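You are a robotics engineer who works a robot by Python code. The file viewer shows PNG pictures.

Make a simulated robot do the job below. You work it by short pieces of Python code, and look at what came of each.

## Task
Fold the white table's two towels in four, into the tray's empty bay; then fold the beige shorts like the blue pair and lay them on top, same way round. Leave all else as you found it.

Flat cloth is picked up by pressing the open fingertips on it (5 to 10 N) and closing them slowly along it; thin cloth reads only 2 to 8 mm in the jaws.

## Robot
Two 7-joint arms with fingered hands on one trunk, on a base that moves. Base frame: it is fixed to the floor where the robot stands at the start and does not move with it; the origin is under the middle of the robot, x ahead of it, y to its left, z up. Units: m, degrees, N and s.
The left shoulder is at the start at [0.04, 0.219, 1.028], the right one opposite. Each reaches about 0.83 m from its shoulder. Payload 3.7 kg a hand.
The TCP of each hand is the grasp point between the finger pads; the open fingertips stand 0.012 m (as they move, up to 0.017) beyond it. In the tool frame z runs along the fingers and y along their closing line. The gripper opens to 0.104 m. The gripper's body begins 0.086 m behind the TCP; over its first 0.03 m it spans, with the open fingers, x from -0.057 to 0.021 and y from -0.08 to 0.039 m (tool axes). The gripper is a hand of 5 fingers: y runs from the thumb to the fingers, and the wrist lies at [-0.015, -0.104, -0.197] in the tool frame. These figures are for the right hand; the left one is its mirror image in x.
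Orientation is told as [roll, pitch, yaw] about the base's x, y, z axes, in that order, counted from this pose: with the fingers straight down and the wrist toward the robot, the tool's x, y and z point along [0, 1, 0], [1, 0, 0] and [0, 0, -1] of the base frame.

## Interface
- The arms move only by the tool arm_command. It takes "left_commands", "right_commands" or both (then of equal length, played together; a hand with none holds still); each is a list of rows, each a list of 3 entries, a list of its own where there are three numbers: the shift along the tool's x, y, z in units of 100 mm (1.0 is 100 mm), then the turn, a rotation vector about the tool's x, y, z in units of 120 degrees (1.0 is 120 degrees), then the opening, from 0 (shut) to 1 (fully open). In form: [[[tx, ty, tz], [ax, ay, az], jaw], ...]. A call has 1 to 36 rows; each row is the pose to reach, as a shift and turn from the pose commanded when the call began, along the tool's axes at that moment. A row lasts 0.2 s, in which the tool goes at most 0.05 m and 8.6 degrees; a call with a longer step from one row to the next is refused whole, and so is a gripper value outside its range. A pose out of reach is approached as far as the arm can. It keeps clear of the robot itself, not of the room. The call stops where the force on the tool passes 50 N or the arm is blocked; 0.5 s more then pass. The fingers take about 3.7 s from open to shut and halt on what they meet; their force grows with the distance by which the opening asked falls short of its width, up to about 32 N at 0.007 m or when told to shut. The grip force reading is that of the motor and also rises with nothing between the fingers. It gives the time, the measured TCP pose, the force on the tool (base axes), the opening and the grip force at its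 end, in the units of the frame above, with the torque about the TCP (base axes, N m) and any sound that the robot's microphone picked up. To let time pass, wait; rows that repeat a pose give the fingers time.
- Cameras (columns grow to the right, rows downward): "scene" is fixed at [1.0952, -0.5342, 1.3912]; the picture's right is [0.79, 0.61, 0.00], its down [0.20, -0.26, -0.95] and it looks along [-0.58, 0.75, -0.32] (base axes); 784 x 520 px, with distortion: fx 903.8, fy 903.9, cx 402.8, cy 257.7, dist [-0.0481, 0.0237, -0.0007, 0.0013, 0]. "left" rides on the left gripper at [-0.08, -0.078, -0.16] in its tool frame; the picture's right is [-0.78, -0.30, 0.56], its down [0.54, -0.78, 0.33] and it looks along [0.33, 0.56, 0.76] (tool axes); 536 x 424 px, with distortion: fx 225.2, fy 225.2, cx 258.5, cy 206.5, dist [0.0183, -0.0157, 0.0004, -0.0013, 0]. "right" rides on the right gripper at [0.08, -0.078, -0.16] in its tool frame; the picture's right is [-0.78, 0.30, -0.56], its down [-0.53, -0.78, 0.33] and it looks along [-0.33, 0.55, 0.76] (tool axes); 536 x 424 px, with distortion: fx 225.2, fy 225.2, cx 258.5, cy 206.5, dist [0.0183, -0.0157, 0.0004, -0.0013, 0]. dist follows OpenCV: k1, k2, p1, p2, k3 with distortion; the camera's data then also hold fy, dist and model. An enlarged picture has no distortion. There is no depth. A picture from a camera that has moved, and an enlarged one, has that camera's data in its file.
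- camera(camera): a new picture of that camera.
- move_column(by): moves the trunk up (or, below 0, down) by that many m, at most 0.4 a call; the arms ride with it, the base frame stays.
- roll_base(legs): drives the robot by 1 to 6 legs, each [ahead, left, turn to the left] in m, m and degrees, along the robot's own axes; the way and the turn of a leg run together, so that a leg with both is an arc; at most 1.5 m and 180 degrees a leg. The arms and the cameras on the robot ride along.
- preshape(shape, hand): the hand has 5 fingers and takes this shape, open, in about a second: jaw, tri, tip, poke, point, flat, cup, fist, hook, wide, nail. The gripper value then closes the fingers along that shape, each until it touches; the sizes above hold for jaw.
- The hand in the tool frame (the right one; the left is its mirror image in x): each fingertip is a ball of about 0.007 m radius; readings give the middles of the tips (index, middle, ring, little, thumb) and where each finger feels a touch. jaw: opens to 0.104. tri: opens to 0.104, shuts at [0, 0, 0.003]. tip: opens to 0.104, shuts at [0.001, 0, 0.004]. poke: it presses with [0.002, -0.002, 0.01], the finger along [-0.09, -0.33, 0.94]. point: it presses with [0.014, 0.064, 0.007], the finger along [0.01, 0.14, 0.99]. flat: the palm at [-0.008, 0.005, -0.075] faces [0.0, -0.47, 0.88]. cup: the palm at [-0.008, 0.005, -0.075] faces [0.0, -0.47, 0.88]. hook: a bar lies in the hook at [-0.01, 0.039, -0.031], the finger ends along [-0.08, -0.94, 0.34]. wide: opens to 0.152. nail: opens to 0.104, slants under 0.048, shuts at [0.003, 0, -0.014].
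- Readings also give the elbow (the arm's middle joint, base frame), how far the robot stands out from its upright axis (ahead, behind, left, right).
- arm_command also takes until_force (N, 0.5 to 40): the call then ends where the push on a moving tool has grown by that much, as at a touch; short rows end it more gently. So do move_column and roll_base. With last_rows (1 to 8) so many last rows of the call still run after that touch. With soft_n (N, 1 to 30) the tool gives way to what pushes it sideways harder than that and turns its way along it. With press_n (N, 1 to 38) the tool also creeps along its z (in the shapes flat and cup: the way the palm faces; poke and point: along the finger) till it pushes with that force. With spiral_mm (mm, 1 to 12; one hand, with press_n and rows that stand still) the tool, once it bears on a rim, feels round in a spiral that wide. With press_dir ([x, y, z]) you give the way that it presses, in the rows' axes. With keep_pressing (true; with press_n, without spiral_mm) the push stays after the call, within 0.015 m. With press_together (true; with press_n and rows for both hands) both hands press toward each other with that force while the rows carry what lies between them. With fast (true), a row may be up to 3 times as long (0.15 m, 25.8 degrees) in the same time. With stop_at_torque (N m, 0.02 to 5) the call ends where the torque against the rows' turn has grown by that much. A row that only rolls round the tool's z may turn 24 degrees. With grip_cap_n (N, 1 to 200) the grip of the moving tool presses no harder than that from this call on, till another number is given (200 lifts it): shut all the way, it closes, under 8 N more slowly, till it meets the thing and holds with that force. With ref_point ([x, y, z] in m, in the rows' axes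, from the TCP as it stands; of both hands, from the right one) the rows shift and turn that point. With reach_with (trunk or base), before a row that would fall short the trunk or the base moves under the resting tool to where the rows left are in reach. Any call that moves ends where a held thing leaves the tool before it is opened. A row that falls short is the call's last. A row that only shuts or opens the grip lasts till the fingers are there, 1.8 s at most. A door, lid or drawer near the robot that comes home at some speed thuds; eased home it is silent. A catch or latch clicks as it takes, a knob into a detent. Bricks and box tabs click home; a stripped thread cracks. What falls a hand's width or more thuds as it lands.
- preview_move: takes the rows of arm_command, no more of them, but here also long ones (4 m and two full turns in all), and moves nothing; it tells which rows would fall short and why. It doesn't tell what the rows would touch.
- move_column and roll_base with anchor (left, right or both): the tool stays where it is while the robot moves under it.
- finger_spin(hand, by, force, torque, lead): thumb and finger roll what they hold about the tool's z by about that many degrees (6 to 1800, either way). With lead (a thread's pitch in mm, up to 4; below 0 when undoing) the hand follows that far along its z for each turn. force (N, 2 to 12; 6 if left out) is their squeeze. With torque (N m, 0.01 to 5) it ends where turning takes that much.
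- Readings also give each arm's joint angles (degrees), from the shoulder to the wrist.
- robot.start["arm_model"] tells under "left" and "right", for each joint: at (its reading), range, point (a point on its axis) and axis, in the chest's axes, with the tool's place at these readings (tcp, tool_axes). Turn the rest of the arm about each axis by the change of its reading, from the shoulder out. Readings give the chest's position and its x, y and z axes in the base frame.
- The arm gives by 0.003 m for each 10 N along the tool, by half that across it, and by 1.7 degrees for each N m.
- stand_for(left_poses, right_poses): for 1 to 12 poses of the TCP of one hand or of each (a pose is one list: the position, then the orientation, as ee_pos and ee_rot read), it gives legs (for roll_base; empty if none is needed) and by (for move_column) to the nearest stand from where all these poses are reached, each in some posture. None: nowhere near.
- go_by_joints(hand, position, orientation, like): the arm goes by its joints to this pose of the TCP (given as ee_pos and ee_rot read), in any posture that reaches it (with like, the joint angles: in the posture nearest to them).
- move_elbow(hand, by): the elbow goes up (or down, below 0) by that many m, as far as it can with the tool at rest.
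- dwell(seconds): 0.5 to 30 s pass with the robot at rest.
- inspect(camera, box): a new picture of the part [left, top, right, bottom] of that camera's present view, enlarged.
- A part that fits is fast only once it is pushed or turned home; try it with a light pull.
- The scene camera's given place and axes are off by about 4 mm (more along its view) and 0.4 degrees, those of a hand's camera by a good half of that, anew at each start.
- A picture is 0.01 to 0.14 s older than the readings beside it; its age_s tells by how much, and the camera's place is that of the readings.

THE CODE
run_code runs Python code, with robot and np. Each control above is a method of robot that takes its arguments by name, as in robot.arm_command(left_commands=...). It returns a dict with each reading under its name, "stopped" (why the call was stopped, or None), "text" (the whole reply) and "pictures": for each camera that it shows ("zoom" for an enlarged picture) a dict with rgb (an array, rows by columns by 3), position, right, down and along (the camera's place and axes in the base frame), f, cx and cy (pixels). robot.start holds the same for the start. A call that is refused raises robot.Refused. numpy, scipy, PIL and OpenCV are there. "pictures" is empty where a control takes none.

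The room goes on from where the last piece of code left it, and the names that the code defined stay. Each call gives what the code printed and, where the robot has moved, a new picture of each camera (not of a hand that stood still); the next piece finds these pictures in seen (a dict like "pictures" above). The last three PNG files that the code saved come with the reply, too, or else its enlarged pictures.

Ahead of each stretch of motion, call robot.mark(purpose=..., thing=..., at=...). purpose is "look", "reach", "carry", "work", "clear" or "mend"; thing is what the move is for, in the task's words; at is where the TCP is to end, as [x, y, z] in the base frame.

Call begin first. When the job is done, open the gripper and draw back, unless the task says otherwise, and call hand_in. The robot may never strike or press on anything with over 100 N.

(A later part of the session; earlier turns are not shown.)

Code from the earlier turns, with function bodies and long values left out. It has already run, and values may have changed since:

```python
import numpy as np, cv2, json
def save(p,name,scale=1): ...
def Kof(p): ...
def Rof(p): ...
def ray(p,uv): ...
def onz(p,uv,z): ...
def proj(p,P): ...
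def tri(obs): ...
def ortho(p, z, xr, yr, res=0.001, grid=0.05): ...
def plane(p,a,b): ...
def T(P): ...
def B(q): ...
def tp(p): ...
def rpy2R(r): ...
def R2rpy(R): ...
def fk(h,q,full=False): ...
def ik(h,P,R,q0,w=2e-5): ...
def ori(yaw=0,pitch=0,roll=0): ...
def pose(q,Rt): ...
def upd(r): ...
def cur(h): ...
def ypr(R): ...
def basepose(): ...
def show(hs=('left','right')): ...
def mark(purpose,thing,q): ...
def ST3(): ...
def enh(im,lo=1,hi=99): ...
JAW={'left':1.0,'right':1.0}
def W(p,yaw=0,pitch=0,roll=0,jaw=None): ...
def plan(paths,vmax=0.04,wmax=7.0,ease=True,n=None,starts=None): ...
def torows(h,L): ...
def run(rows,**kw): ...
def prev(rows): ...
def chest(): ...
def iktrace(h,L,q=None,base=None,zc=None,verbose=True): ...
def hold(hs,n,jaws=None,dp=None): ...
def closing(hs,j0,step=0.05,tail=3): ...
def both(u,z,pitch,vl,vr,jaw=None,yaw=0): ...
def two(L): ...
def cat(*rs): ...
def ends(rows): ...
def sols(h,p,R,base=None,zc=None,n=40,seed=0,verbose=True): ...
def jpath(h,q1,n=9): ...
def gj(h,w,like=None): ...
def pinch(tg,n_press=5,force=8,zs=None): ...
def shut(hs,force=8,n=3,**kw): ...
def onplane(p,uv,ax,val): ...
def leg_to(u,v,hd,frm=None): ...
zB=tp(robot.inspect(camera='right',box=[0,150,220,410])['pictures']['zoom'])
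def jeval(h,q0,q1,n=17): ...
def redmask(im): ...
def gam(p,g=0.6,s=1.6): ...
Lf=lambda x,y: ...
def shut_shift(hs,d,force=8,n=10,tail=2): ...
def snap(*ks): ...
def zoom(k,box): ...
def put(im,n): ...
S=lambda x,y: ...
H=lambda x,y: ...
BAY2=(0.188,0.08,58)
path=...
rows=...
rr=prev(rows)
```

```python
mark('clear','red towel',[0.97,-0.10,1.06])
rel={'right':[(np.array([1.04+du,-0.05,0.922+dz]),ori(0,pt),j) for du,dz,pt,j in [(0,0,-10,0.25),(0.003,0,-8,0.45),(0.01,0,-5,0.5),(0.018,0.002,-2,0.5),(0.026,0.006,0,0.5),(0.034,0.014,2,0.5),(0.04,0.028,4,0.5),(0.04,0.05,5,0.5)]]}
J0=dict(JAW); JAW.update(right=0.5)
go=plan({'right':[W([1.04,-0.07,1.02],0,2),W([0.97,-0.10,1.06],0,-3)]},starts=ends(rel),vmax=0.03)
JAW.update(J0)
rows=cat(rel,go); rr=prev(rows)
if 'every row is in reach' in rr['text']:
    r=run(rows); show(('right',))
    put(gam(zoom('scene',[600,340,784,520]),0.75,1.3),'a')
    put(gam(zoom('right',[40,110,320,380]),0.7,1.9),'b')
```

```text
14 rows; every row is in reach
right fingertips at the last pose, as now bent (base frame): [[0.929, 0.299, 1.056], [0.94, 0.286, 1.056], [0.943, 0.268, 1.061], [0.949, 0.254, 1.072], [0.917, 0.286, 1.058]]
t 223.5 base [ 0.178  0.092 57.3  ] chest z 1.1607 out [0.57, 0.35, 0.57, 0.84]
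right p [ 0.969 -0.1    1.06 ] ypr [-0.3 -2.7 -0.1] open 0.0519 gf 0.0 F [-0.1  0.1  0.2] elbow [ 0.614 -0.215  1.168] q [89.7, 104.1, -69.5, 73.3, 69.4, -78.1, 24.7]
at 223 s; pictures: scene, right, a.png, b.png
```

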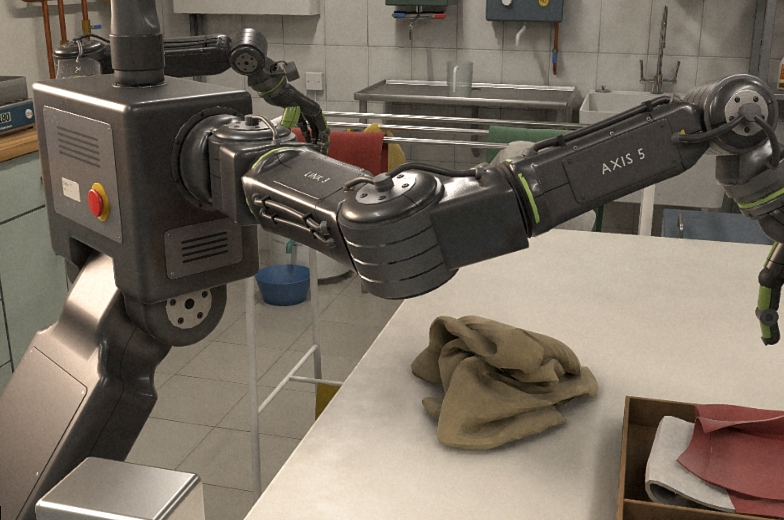

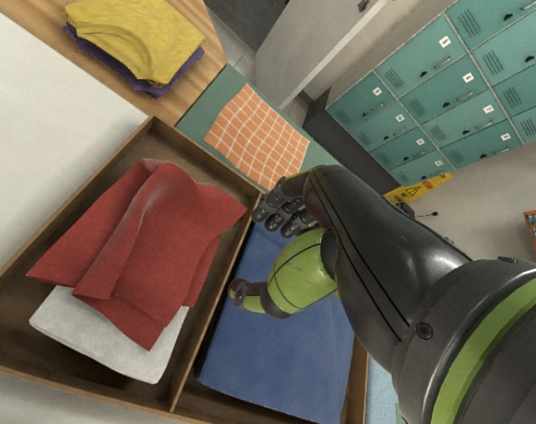

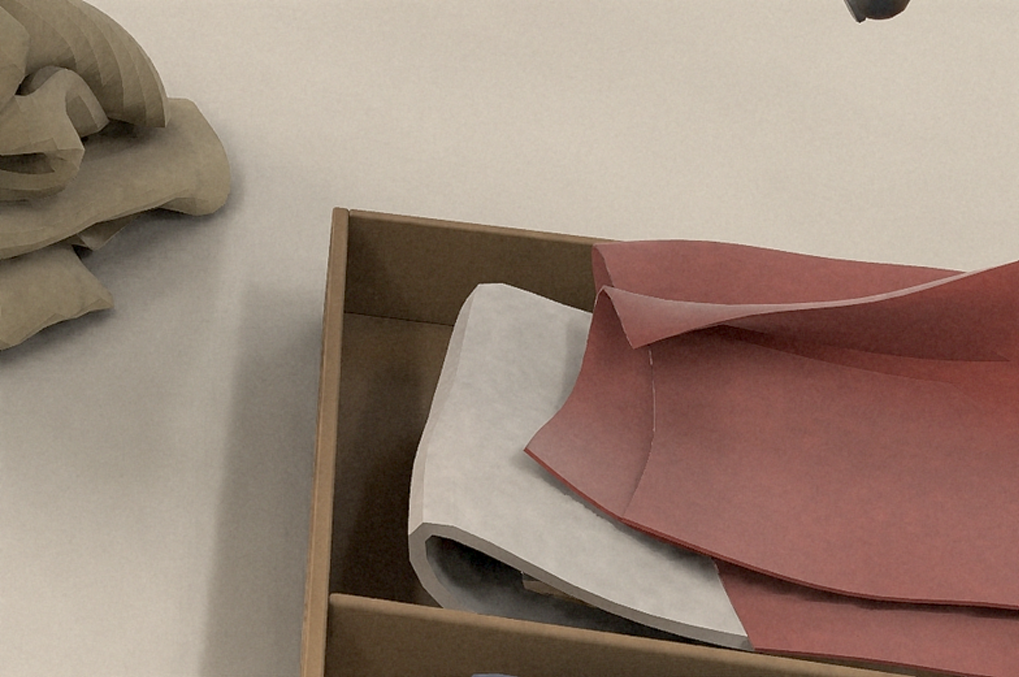

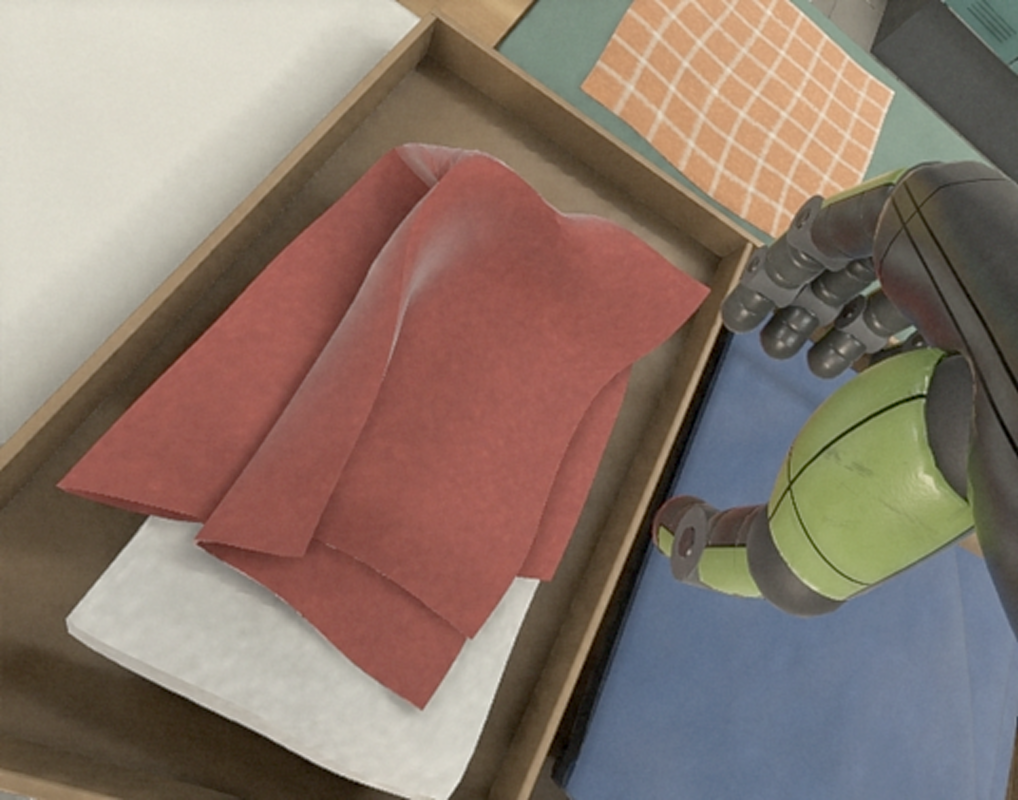

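```python
zs=zoom('scene',[600,340,784,520]); zr=zoom('right',[10,110,320,400])
zr0=zoom('right',[40,110,320,380])
S=lambda x,y:(x/1.3,y/1.3); H=lambda x,y:(x/1.9,y/1.9)
for n,a,b in (('curl',(606,286),(196,541)),('lip',(634,348),(304,557)),('tip',(526,450),(424,709)),('outer corner',(628,517),(472,639)),('bottom left',(593,245),(57,486)),('bottom right',(757,650),(549,580))):
    print(n,tri([(zs,S(*a)),(zr0,H(*b))]))
put(gam({'rgb':ortho(zr,0.905,(0.78,1.18),(-0.2,0.12),res=0.0005)},0.7,1),'a')
```

```text
curl (array([0.888, 0.003, 0.91 ]), [0.00022024761618648746, 0.0002202476161866925])
lip (array([ 0.894, -0.03 ,  0.908]), [0.0003420665155443331, 0.00034206651554413177])
tip (array([ 0.863, -0.097,  0.91 ]), [0.00032135813233999, 0.000321358132339851])
outer corner (array([ 0.889, -0.104,  0.898]), [6.0781629763205675e-05, 6.0781629763171326e-05])
bottom left (array([0.888, 0.049, 0.899]), [0.00014674631937966132, 0.00014674631937955712])
bottom right (array([ 0.922, -0.13 ,  0.88 ]), [0.00022786248492925447, 0.0002278624849292691])
at 223 s; pictures: a.png
```

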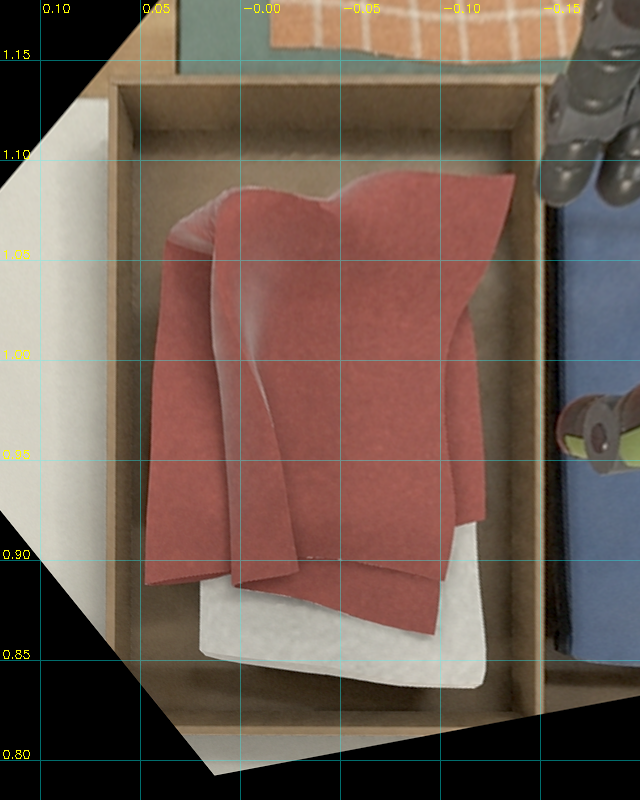

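```python
mark('work','red towel',[0.915,-0.008,0.905])
p0=np.array([0.907,-0.052,0.915])
rows=plan({'right':[W([0.93,-0.075,1.0],40,0,jaw=0.1),W(p0+[0,0,0.03],75,0,jaw=0.1),W(p0,75,0)]},vmax=0.025)
rr=prev(rows)
r=run(rows)
r=run(plan({'right':[W(p0-[0,0,0.025],75,0)]},n=6,ease=False),until_force=1.5); show(('right',)); print(r['right_fingertips'])
put(gam(zoom('scene',[620,340,784,520]),0.75,1.3),'a')
```

```text
14 rows; every row is in reach
right fingertips at the last pose, as now bent (base frame): [[0.843, 0.343, 0.911], [0.86, 0.345, 0.911], [0.877, 0.349, 0.915], [0.89, 0.353, 0.927], [0.859, 0.277, 0.912]]
STOPPED: stopped in row 5 (right hand): the force on the tool changed by as much as was asked; the commanded pose now lies on the row's line, as far along as the tool got
t 228.5 base [ 0.178  0.092 57.3  ] chest z 1.1607 out [0.57, 0.35, 0.57, 0.79]
right p [ 0.907 -0.052  0.903] ypr [75.   0.3  0.1] open 0.0101 gf 0.1 F [ 0.4 -0.2  1.2] elbow [ 0.61  -0.219  1.142] q [101.4, 105.6, -108.4, 63.9, 125.4, -65.2, -69.1]
[[0.0058, 0.0117, 0.0038], [-0.0106, 0.0126, 0.0039], [-0.0268, 0.0128, 0.0001], [-0.0428, 0.0147, -0.0121], [-0.0005, -0.0126, 0.0025]]
at 228 s; pictures: scene, right, a.png
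```

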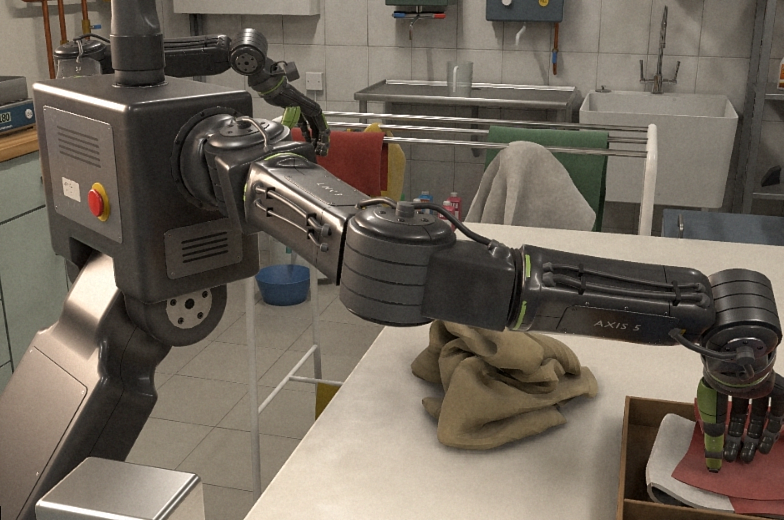

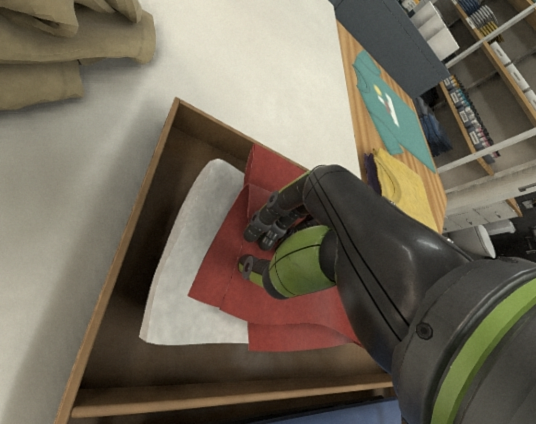

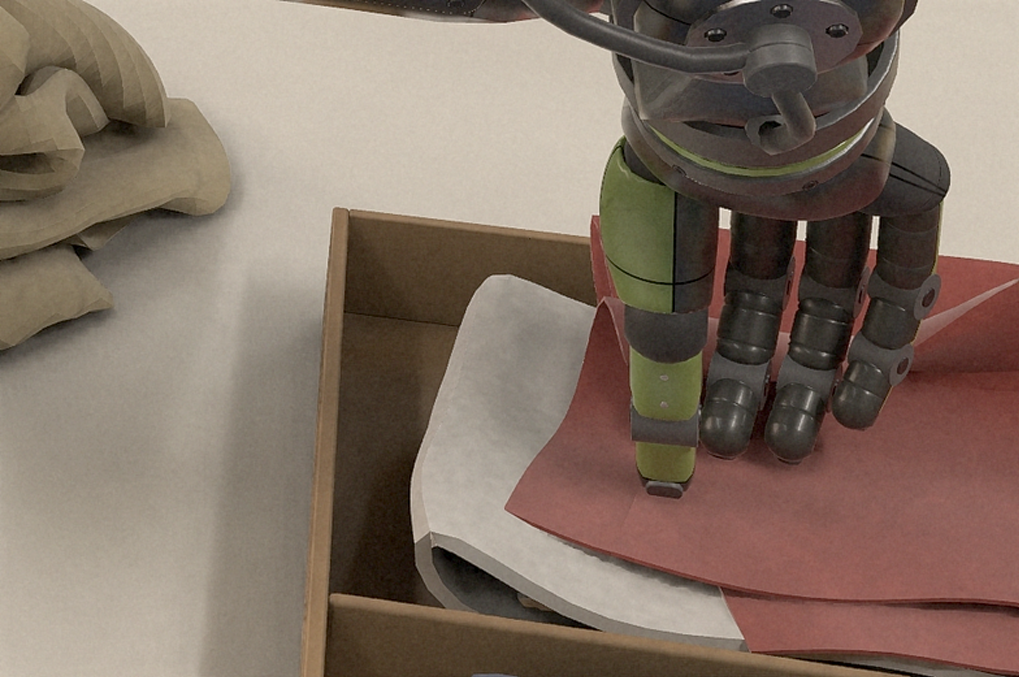

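```python
p,R=cur('right'); n=14
rows={'right':[(p+R[:,1]*0.038*(i+1)/n+[0,0,-0.0005],R,0.1+0.73*(i+1)/n) for i in range(n)]}
r=run(rows); show(('right',)); print(r['right_fingertips'])
put(gam(zoom('scene',[620,340,784,520]),0.75,1.3),'a')
put(gam(zoom('right',[130,90,380,370]),0.7,1.7),'b')
```

```text
t 231.7 base [ 0.178  0.092 57.3  ] chest z 1.1607 out [0.57, 0.35, 0.57, 0.78]
right p [ 0.917 -0.015  0.902] ypr [75.   0.2  0.1] open 0.087 gf 0.0 F [ 0.3 -0.1  0.5] elbow [ 0.625 -0.202  1.146] q [100.8, 101.4, -109.8, 64.2, 126.2, -61.8, -66.0]
[[0.0065, 0.0501, 0.004], [-0.011, 0.0497, 0.0038], [-0.0282, 0.0504, 0.0002], [-0.0428, 0.0499, -0.015], [-0.0001, -0.0524, 0.0029]]
at 232 s; pictures: scene, right, a.png, b.png
```

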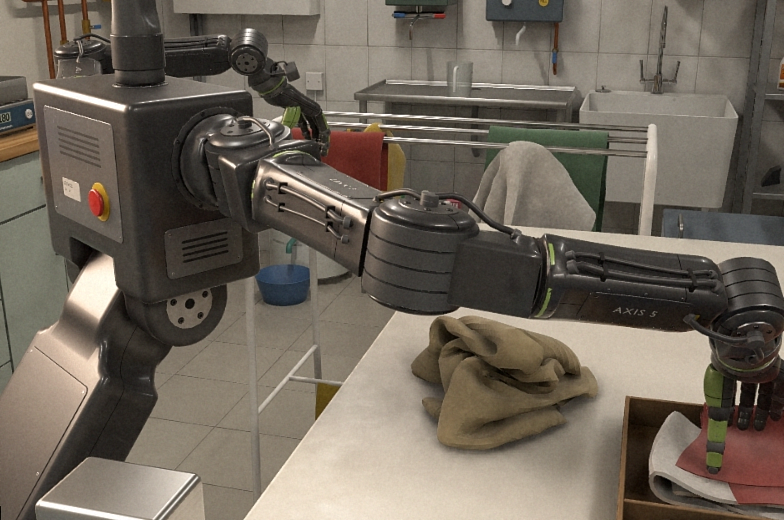

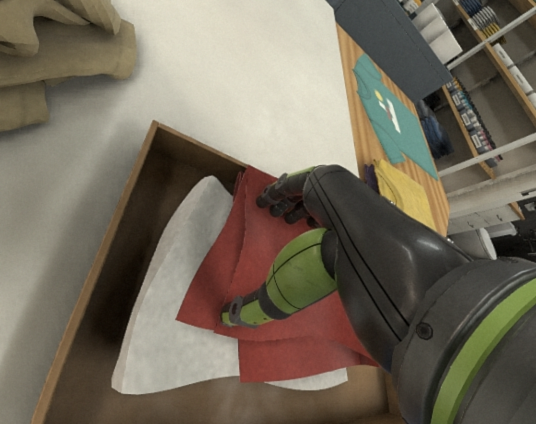

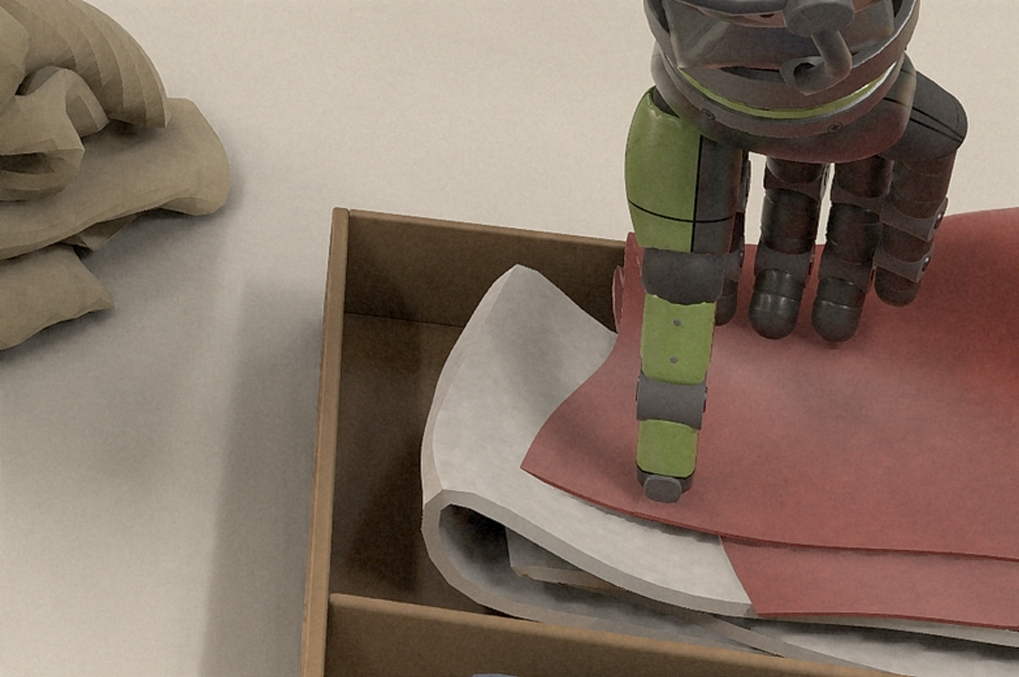

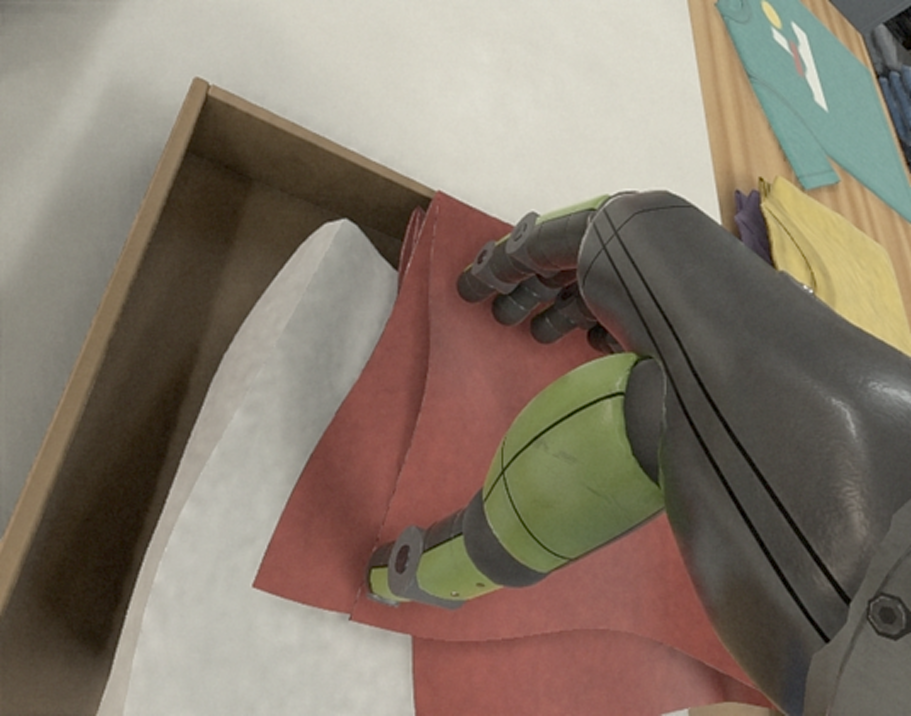

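```python
p,R=cur('right')
rows={'right':[(p-R[:,1]*0.017*(i+1)/4+[0,0,-0.0015],R,JAW['right']) for i in range(4)]}
go=plan({'right':[W(p-R[:,1]*0.017+[0,0,0.04],75,0),W([0.92,-0.07,1.01],40,0),W([0.93,-0.11,1.06],5,0)]},starts=ends(rows),vmax=0.03)
mark('clear','red towel',[0.93,-0.11,1.06])
r=run(cat(rows,go)); show(('right',))
zs=zoom('scene',[620,340,784,520]); zr=zoom('right',[30,100,320,390])
put(gam(zs,0.75,1.3),'a'); put(gam(zr,0.7,1.8),'b')
put(gam({'rgb':ortho(zr,0.90,(0.78,1.18),(-0.2,0.12),res=0.0005)},0.7,1),'c')
```

```text
t 235.8 base [ 0.178  0.092 57.3  ] chest z 1.1637 out [0.57, 0.34, 0.58, 0.82]
right p [ 0.93  -0.111  1.06 ] ypr [ 5.2  0.1 -0. ] open 0.0861 gf 0.1 F [ 0.4  0.4 -0.2] elbow [ 0.572 -0.253  1.172] q [89.0, 114.3, -71.8, 86.0, 74.5, -73.1, 23.7]
at 236 s; pictures: scene, right, a.png, b.png, c.png
```

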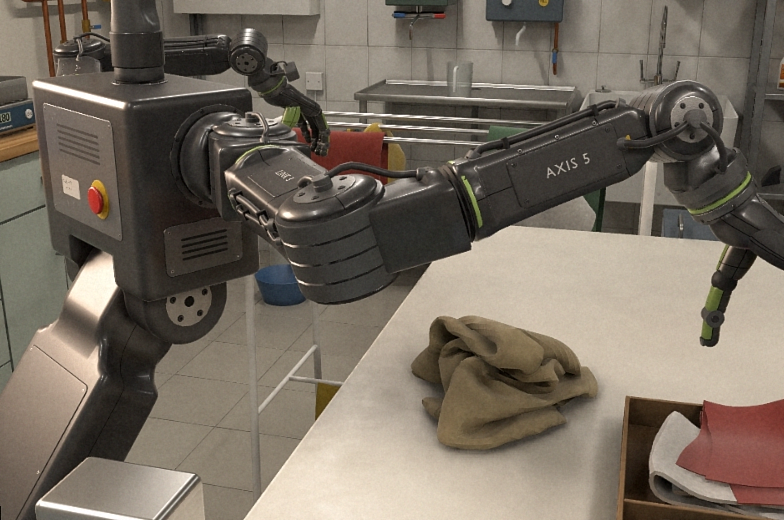

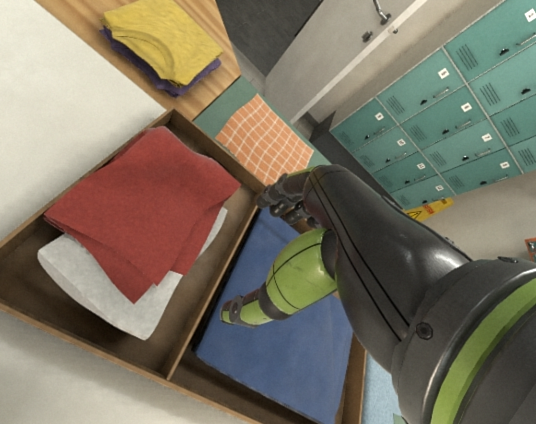

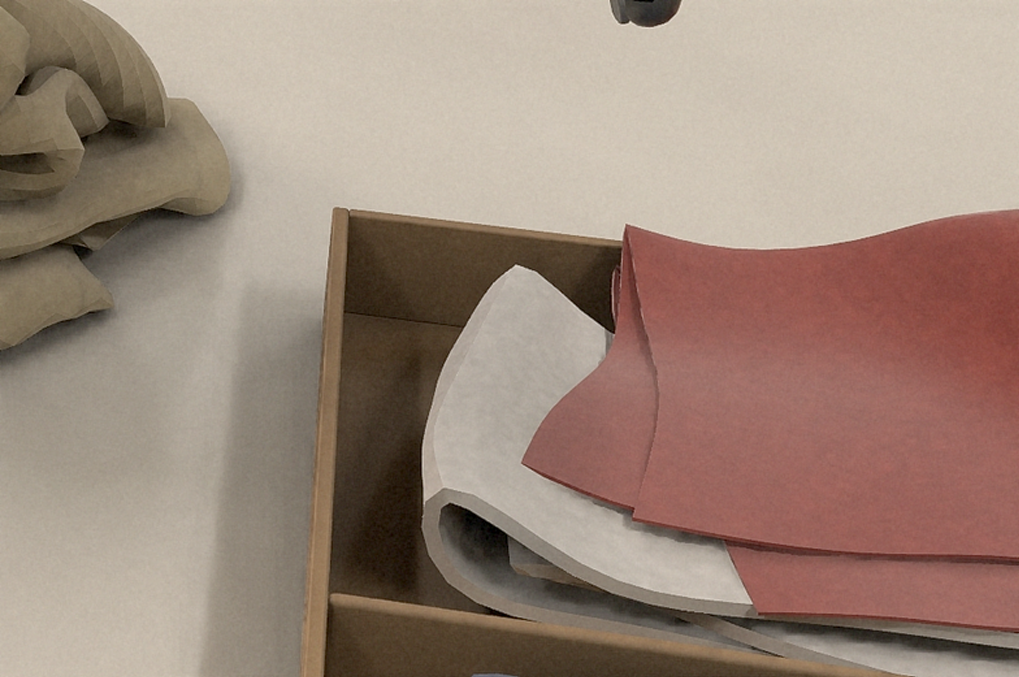

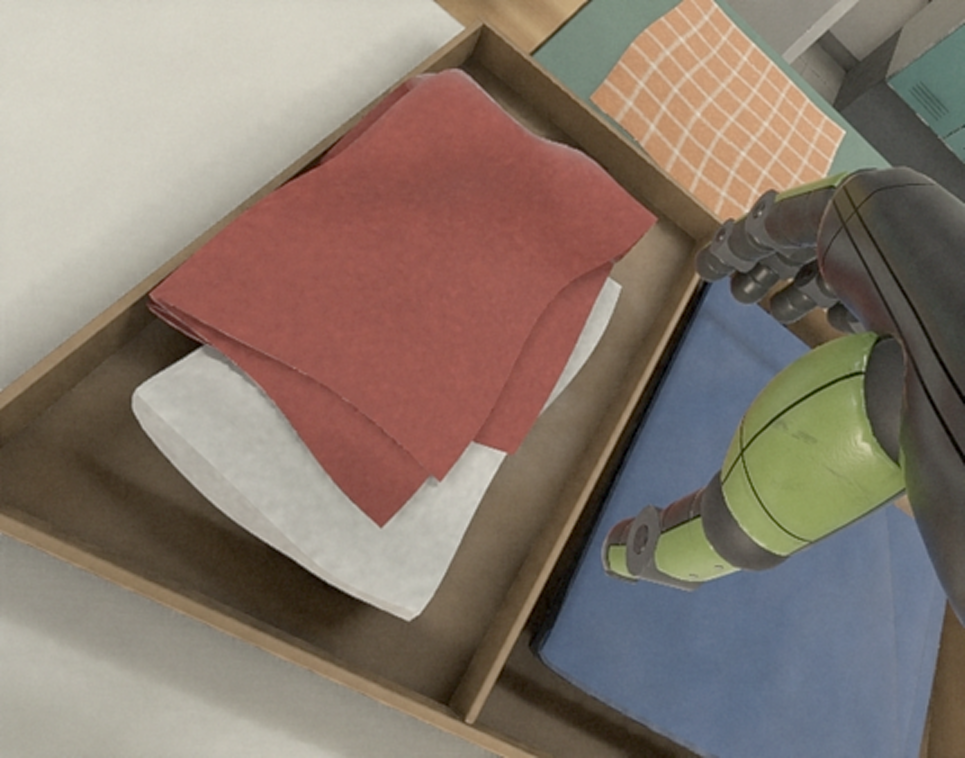

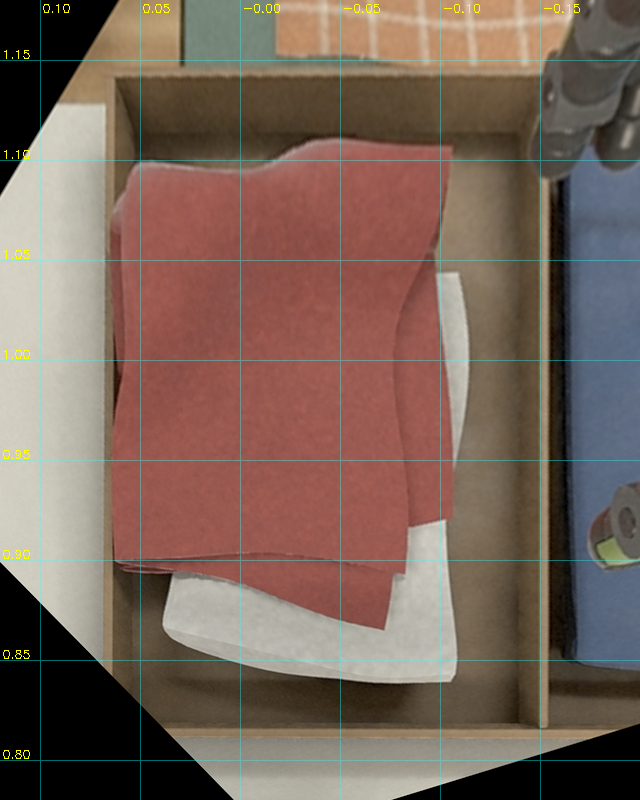

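```python
mark('work','red towel',[0.975,-0.04,0.895])
p0=np.array([0.975,-0.018,0.925])
r=run(plan({'right':[W([0.965,-0.035,0.98],2,0,jaw=0.9),W(p0,0,0)]},vmax=0.03))
r=run(plan({'right':[W(p0-[0,0,0.04],0,0)]},n=8,ease=False),until_force=4); show(('right',))
p,R=cur('right')
if r['right_wrist_force'][2]>2:
    r=run({'right':[(p+[0,-0.022*min(i+1,5)/5,0],R,JAW['right']) for i in range(5)]},press_n=4); show(('right',))
    p,R=cur('right')
    mark('clear','red towel',[0.90,-0.11,1.07])
    r=run(plan({'right':[W(p+[0,0,0.05],0,0),W([0.93,-0.09,1.03],3,0),W([0.90,-0.11,1.07],5,0)]},vmax=0.03))
zs=zoom('scene',[620,340,784,520]); zr=zoom('right',[30,90,320,380])
put(gam(zs,0.75,1.3),'a'); put(gam(zr,0.7,1.8),'b')
put(gam({'rgb':ortho(zr,0.90,(0.78,1.18),(-0.2,0.12),res=0.0005)},0.7,1),'c')
```

```text
STOPPED: stopped in row 7 (right hand): the force on the tool changed by as much as was asked; the commanded pose now lies on the row's line, as far along as the tool got
t 239.5 base [ 0.178  0.092 57.3  ] chest z 1.1634 out [0.58, 0.34, 0.58, 0.81]
right p [ 0.975 -0.018  0.9  ] ypr [-0.2 -0.1  0.1] open 0.0925 gf 0.1 F [ 0.5 -0.   2.2] elbow [ 0.634 -0.192  1.17 ] q [77.2, 98.9, -92.4, 80.3, 65.0, -48.9, 52.7]
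t 241.1 base [ 0.178  0.092 57.3  ] chest z 1.1633 out [0.57, 0.34, 0.58, 0.82]
right p [ 0.975 -0.039  0.899] ypr [-0.2 -0.1  0.1] open 0.0902 gf 0.1 F [0.1 2.2 3.3] elbow [ 0.627 -0.2    1.172] q [76.6, 100.9, -92.8, 79.4, 67.3, -46.8, 49.7]
at 244 s; pictures: scene, right, a.png, b.png, c.png
```

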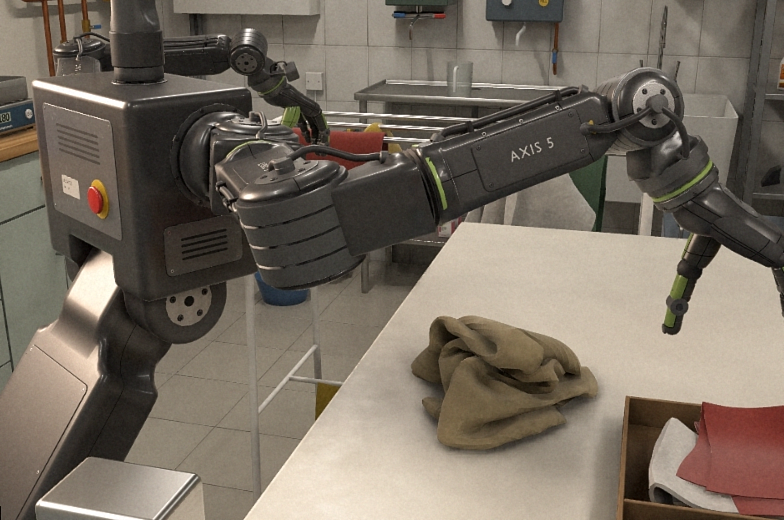

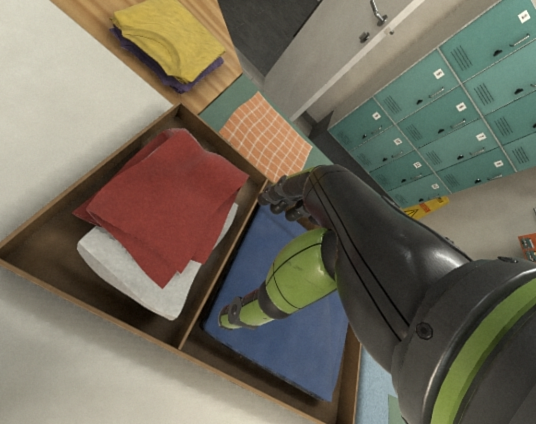

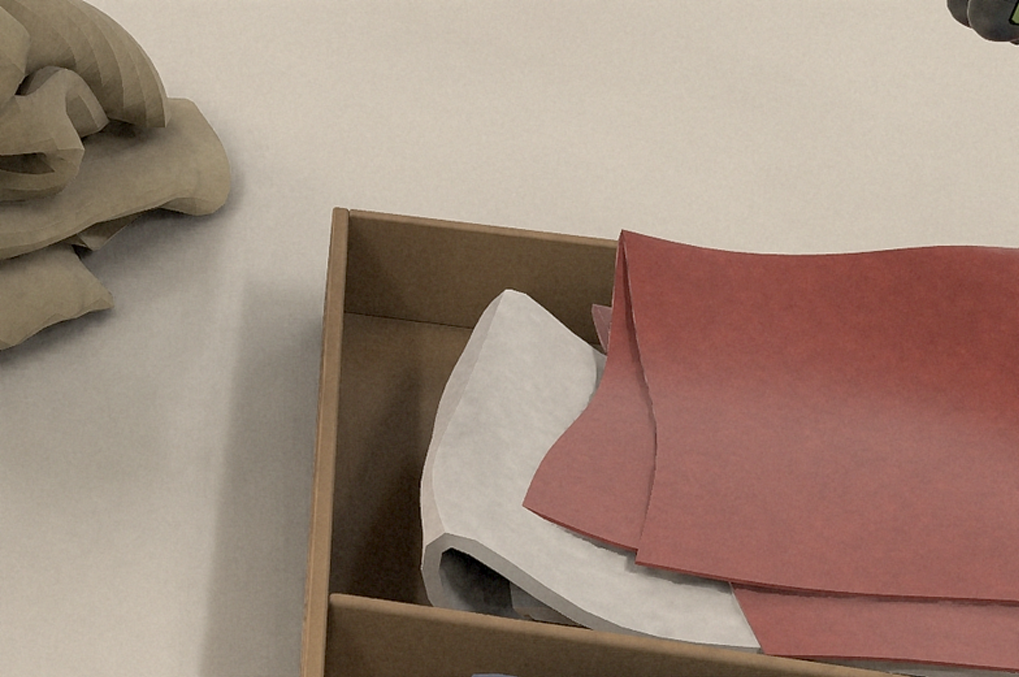

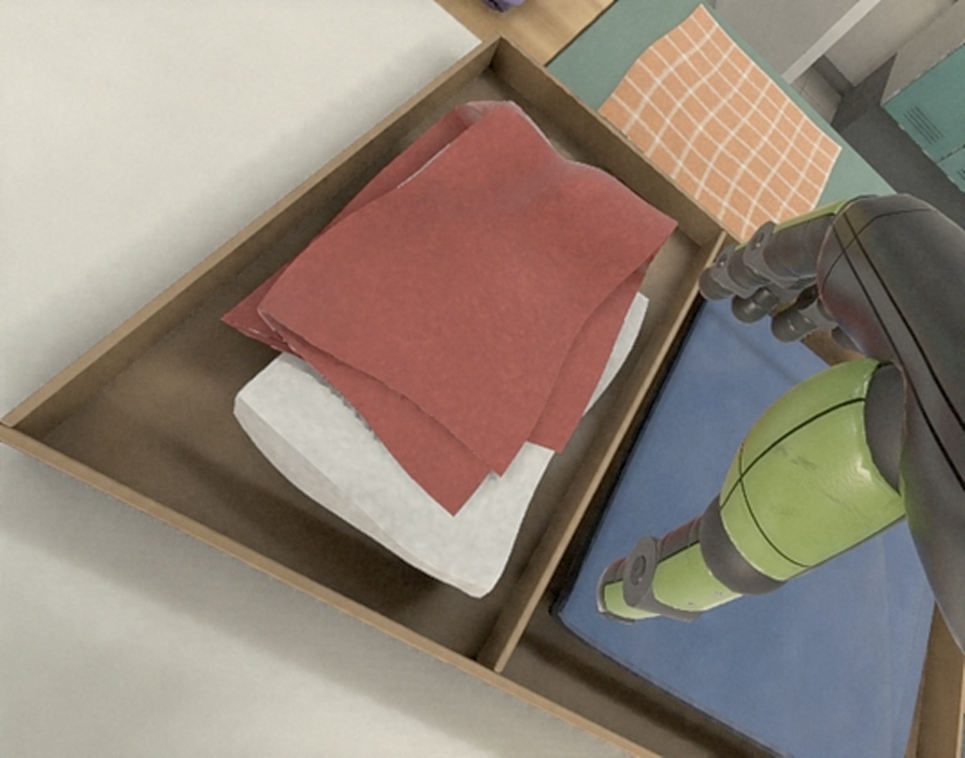

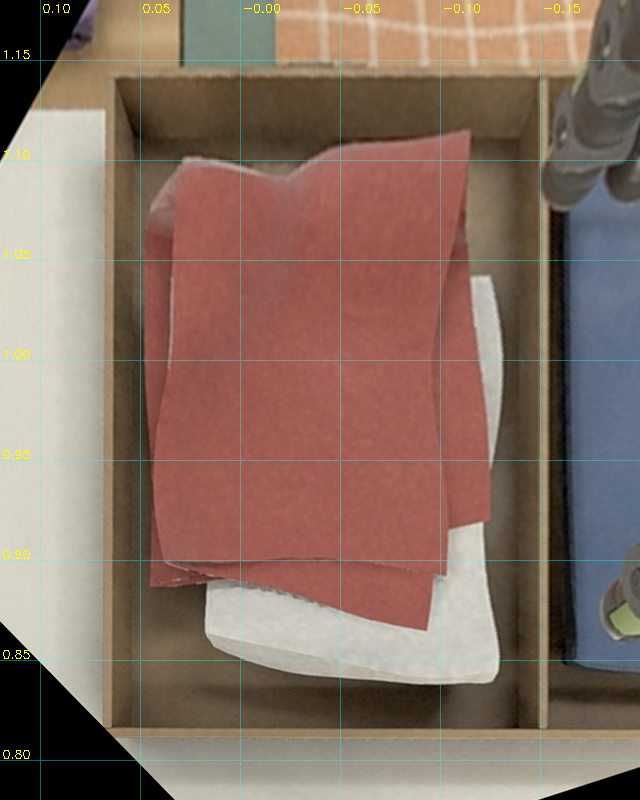

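```python
mark('reach','beige shorts',[0.62,0.10,1.12])
rows=plan({'right':[W([0.78,0.05,1.11],25,3,jaw=0.8),W([0.62,0.33,1.13],57,5)]},vmax=0.04)
prev(rows); r=run(rows)
PJ=snap('right')['right']; zJ=zoom('right',[120,212,400,424])
put(gam(PJ,0.8,1.7),'a')
r=upd(robot.roll_base(legs=[leg_to(0.16,0.33,0)])); show()
```

```text
16 rows; every row is in reach
right fingertips at the last pose, as now bent (base frame): [[0.442, 0.602, 1.132], [0.458, 0.599, 1.132], [0.475, 0.596, 1.135], [0.49, 0.592, 1.153], [0.43, 0.494, 1.123]]
t 250.8 base [0.159 0.325 0.7  ] chest z 1.1637 out [0.57, 0.34, 0.58, 0.56]
left p [0.653 0.638 1.031] ypr [ 1. -0.  0.] open 0.0745 gf 0.0 F [-0.3  0.1  0.5] elbow [0.317 0.834 1.206] q [109.5, 68.4, -101.1, 112.0, 72.6, -67.4, 47.8]
right p [0.601 0.089 1.131] ypr [0.6 4.9 0.3] open 0.0825 gf 0.1 F [ 0.5 -0.4  0.1] elbow [ 0.378 -0.157  1.167] q [86.9, 59.8, -51.5, 124.1, 71.3, -99.6, 55.7]
at 251 s; pictures: scene, right, left, a.png
```

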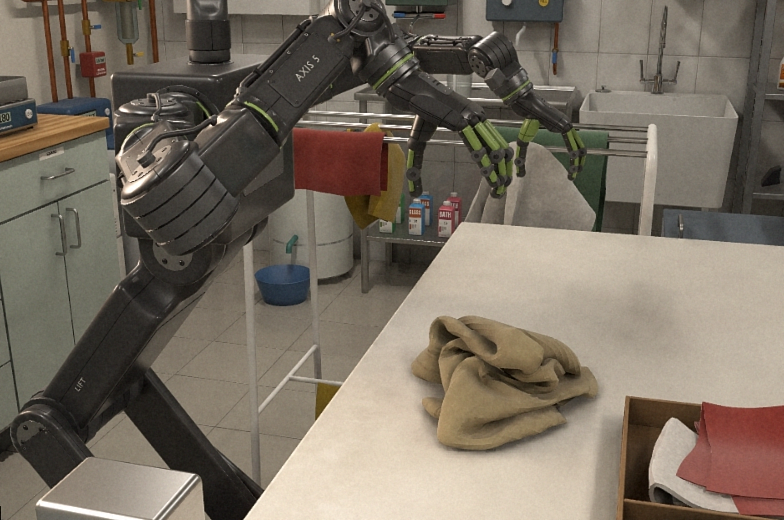

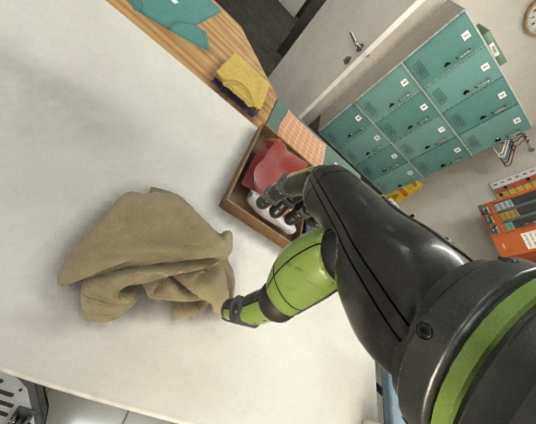

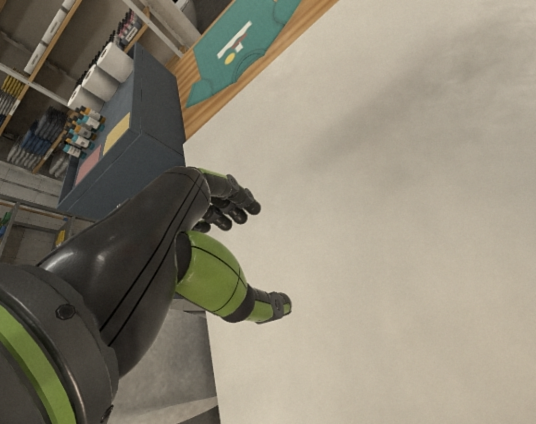

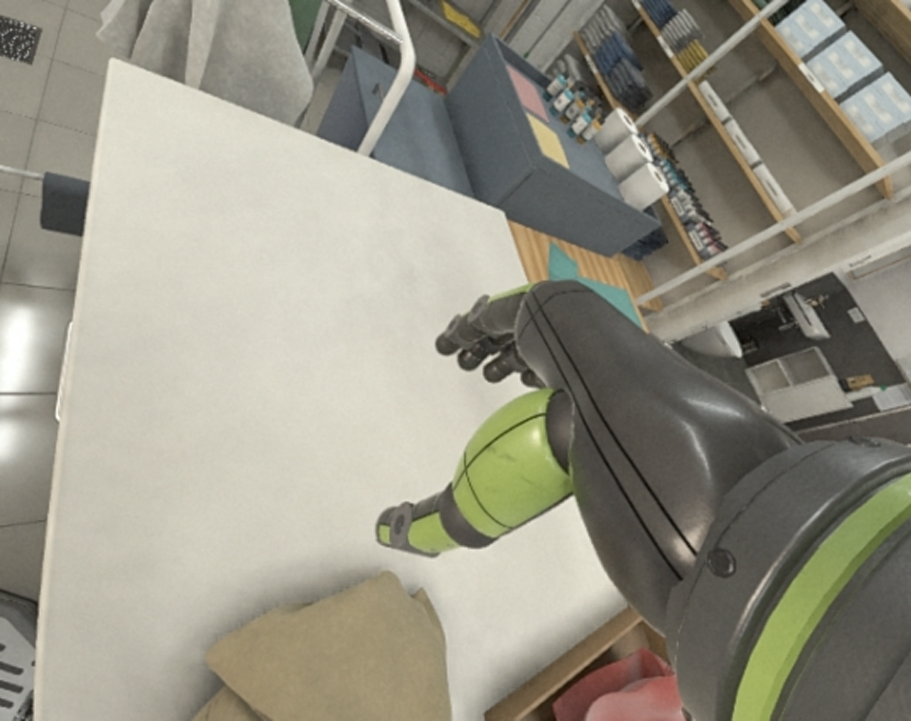

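```python
def clahe(im,s=1.5,clip=3):
    l=cv2.cvtColor(im,cv2.COLOR_RGB2LAB); l[...,0]=cv2.createCLAHE(clip,(4,4)).apply(l[...,0]); im=cv2.cvtColor(l,cv2.COLOR_LAB2RGB)
    return cv2.resize(im,None,fx=s,fy=s,interpolation=cv2.INTER_CUBIC)
zr=zoom('right',[50,175,250,335]); put(clahe(zr['rgb'],2.4,2),'a')
q=[zoom('scene',b) for b in ([405,305,515,385],[500,315,610,395],[410,375,520,455],[490,370,600,450])]
put(np.vstack([np.hstack([clahe(a['rgb'],1,2)[:520,:720] for a in q[:2]]),np.hstack([clahe(a['rgb'],1,2)[:520,:720] for a in q[2:]])]),'b')
put(clahe(zB['rgb'],2.4,2),'c')
```

```text
at 251 s; pictures: a.png, b.png, c.png
```

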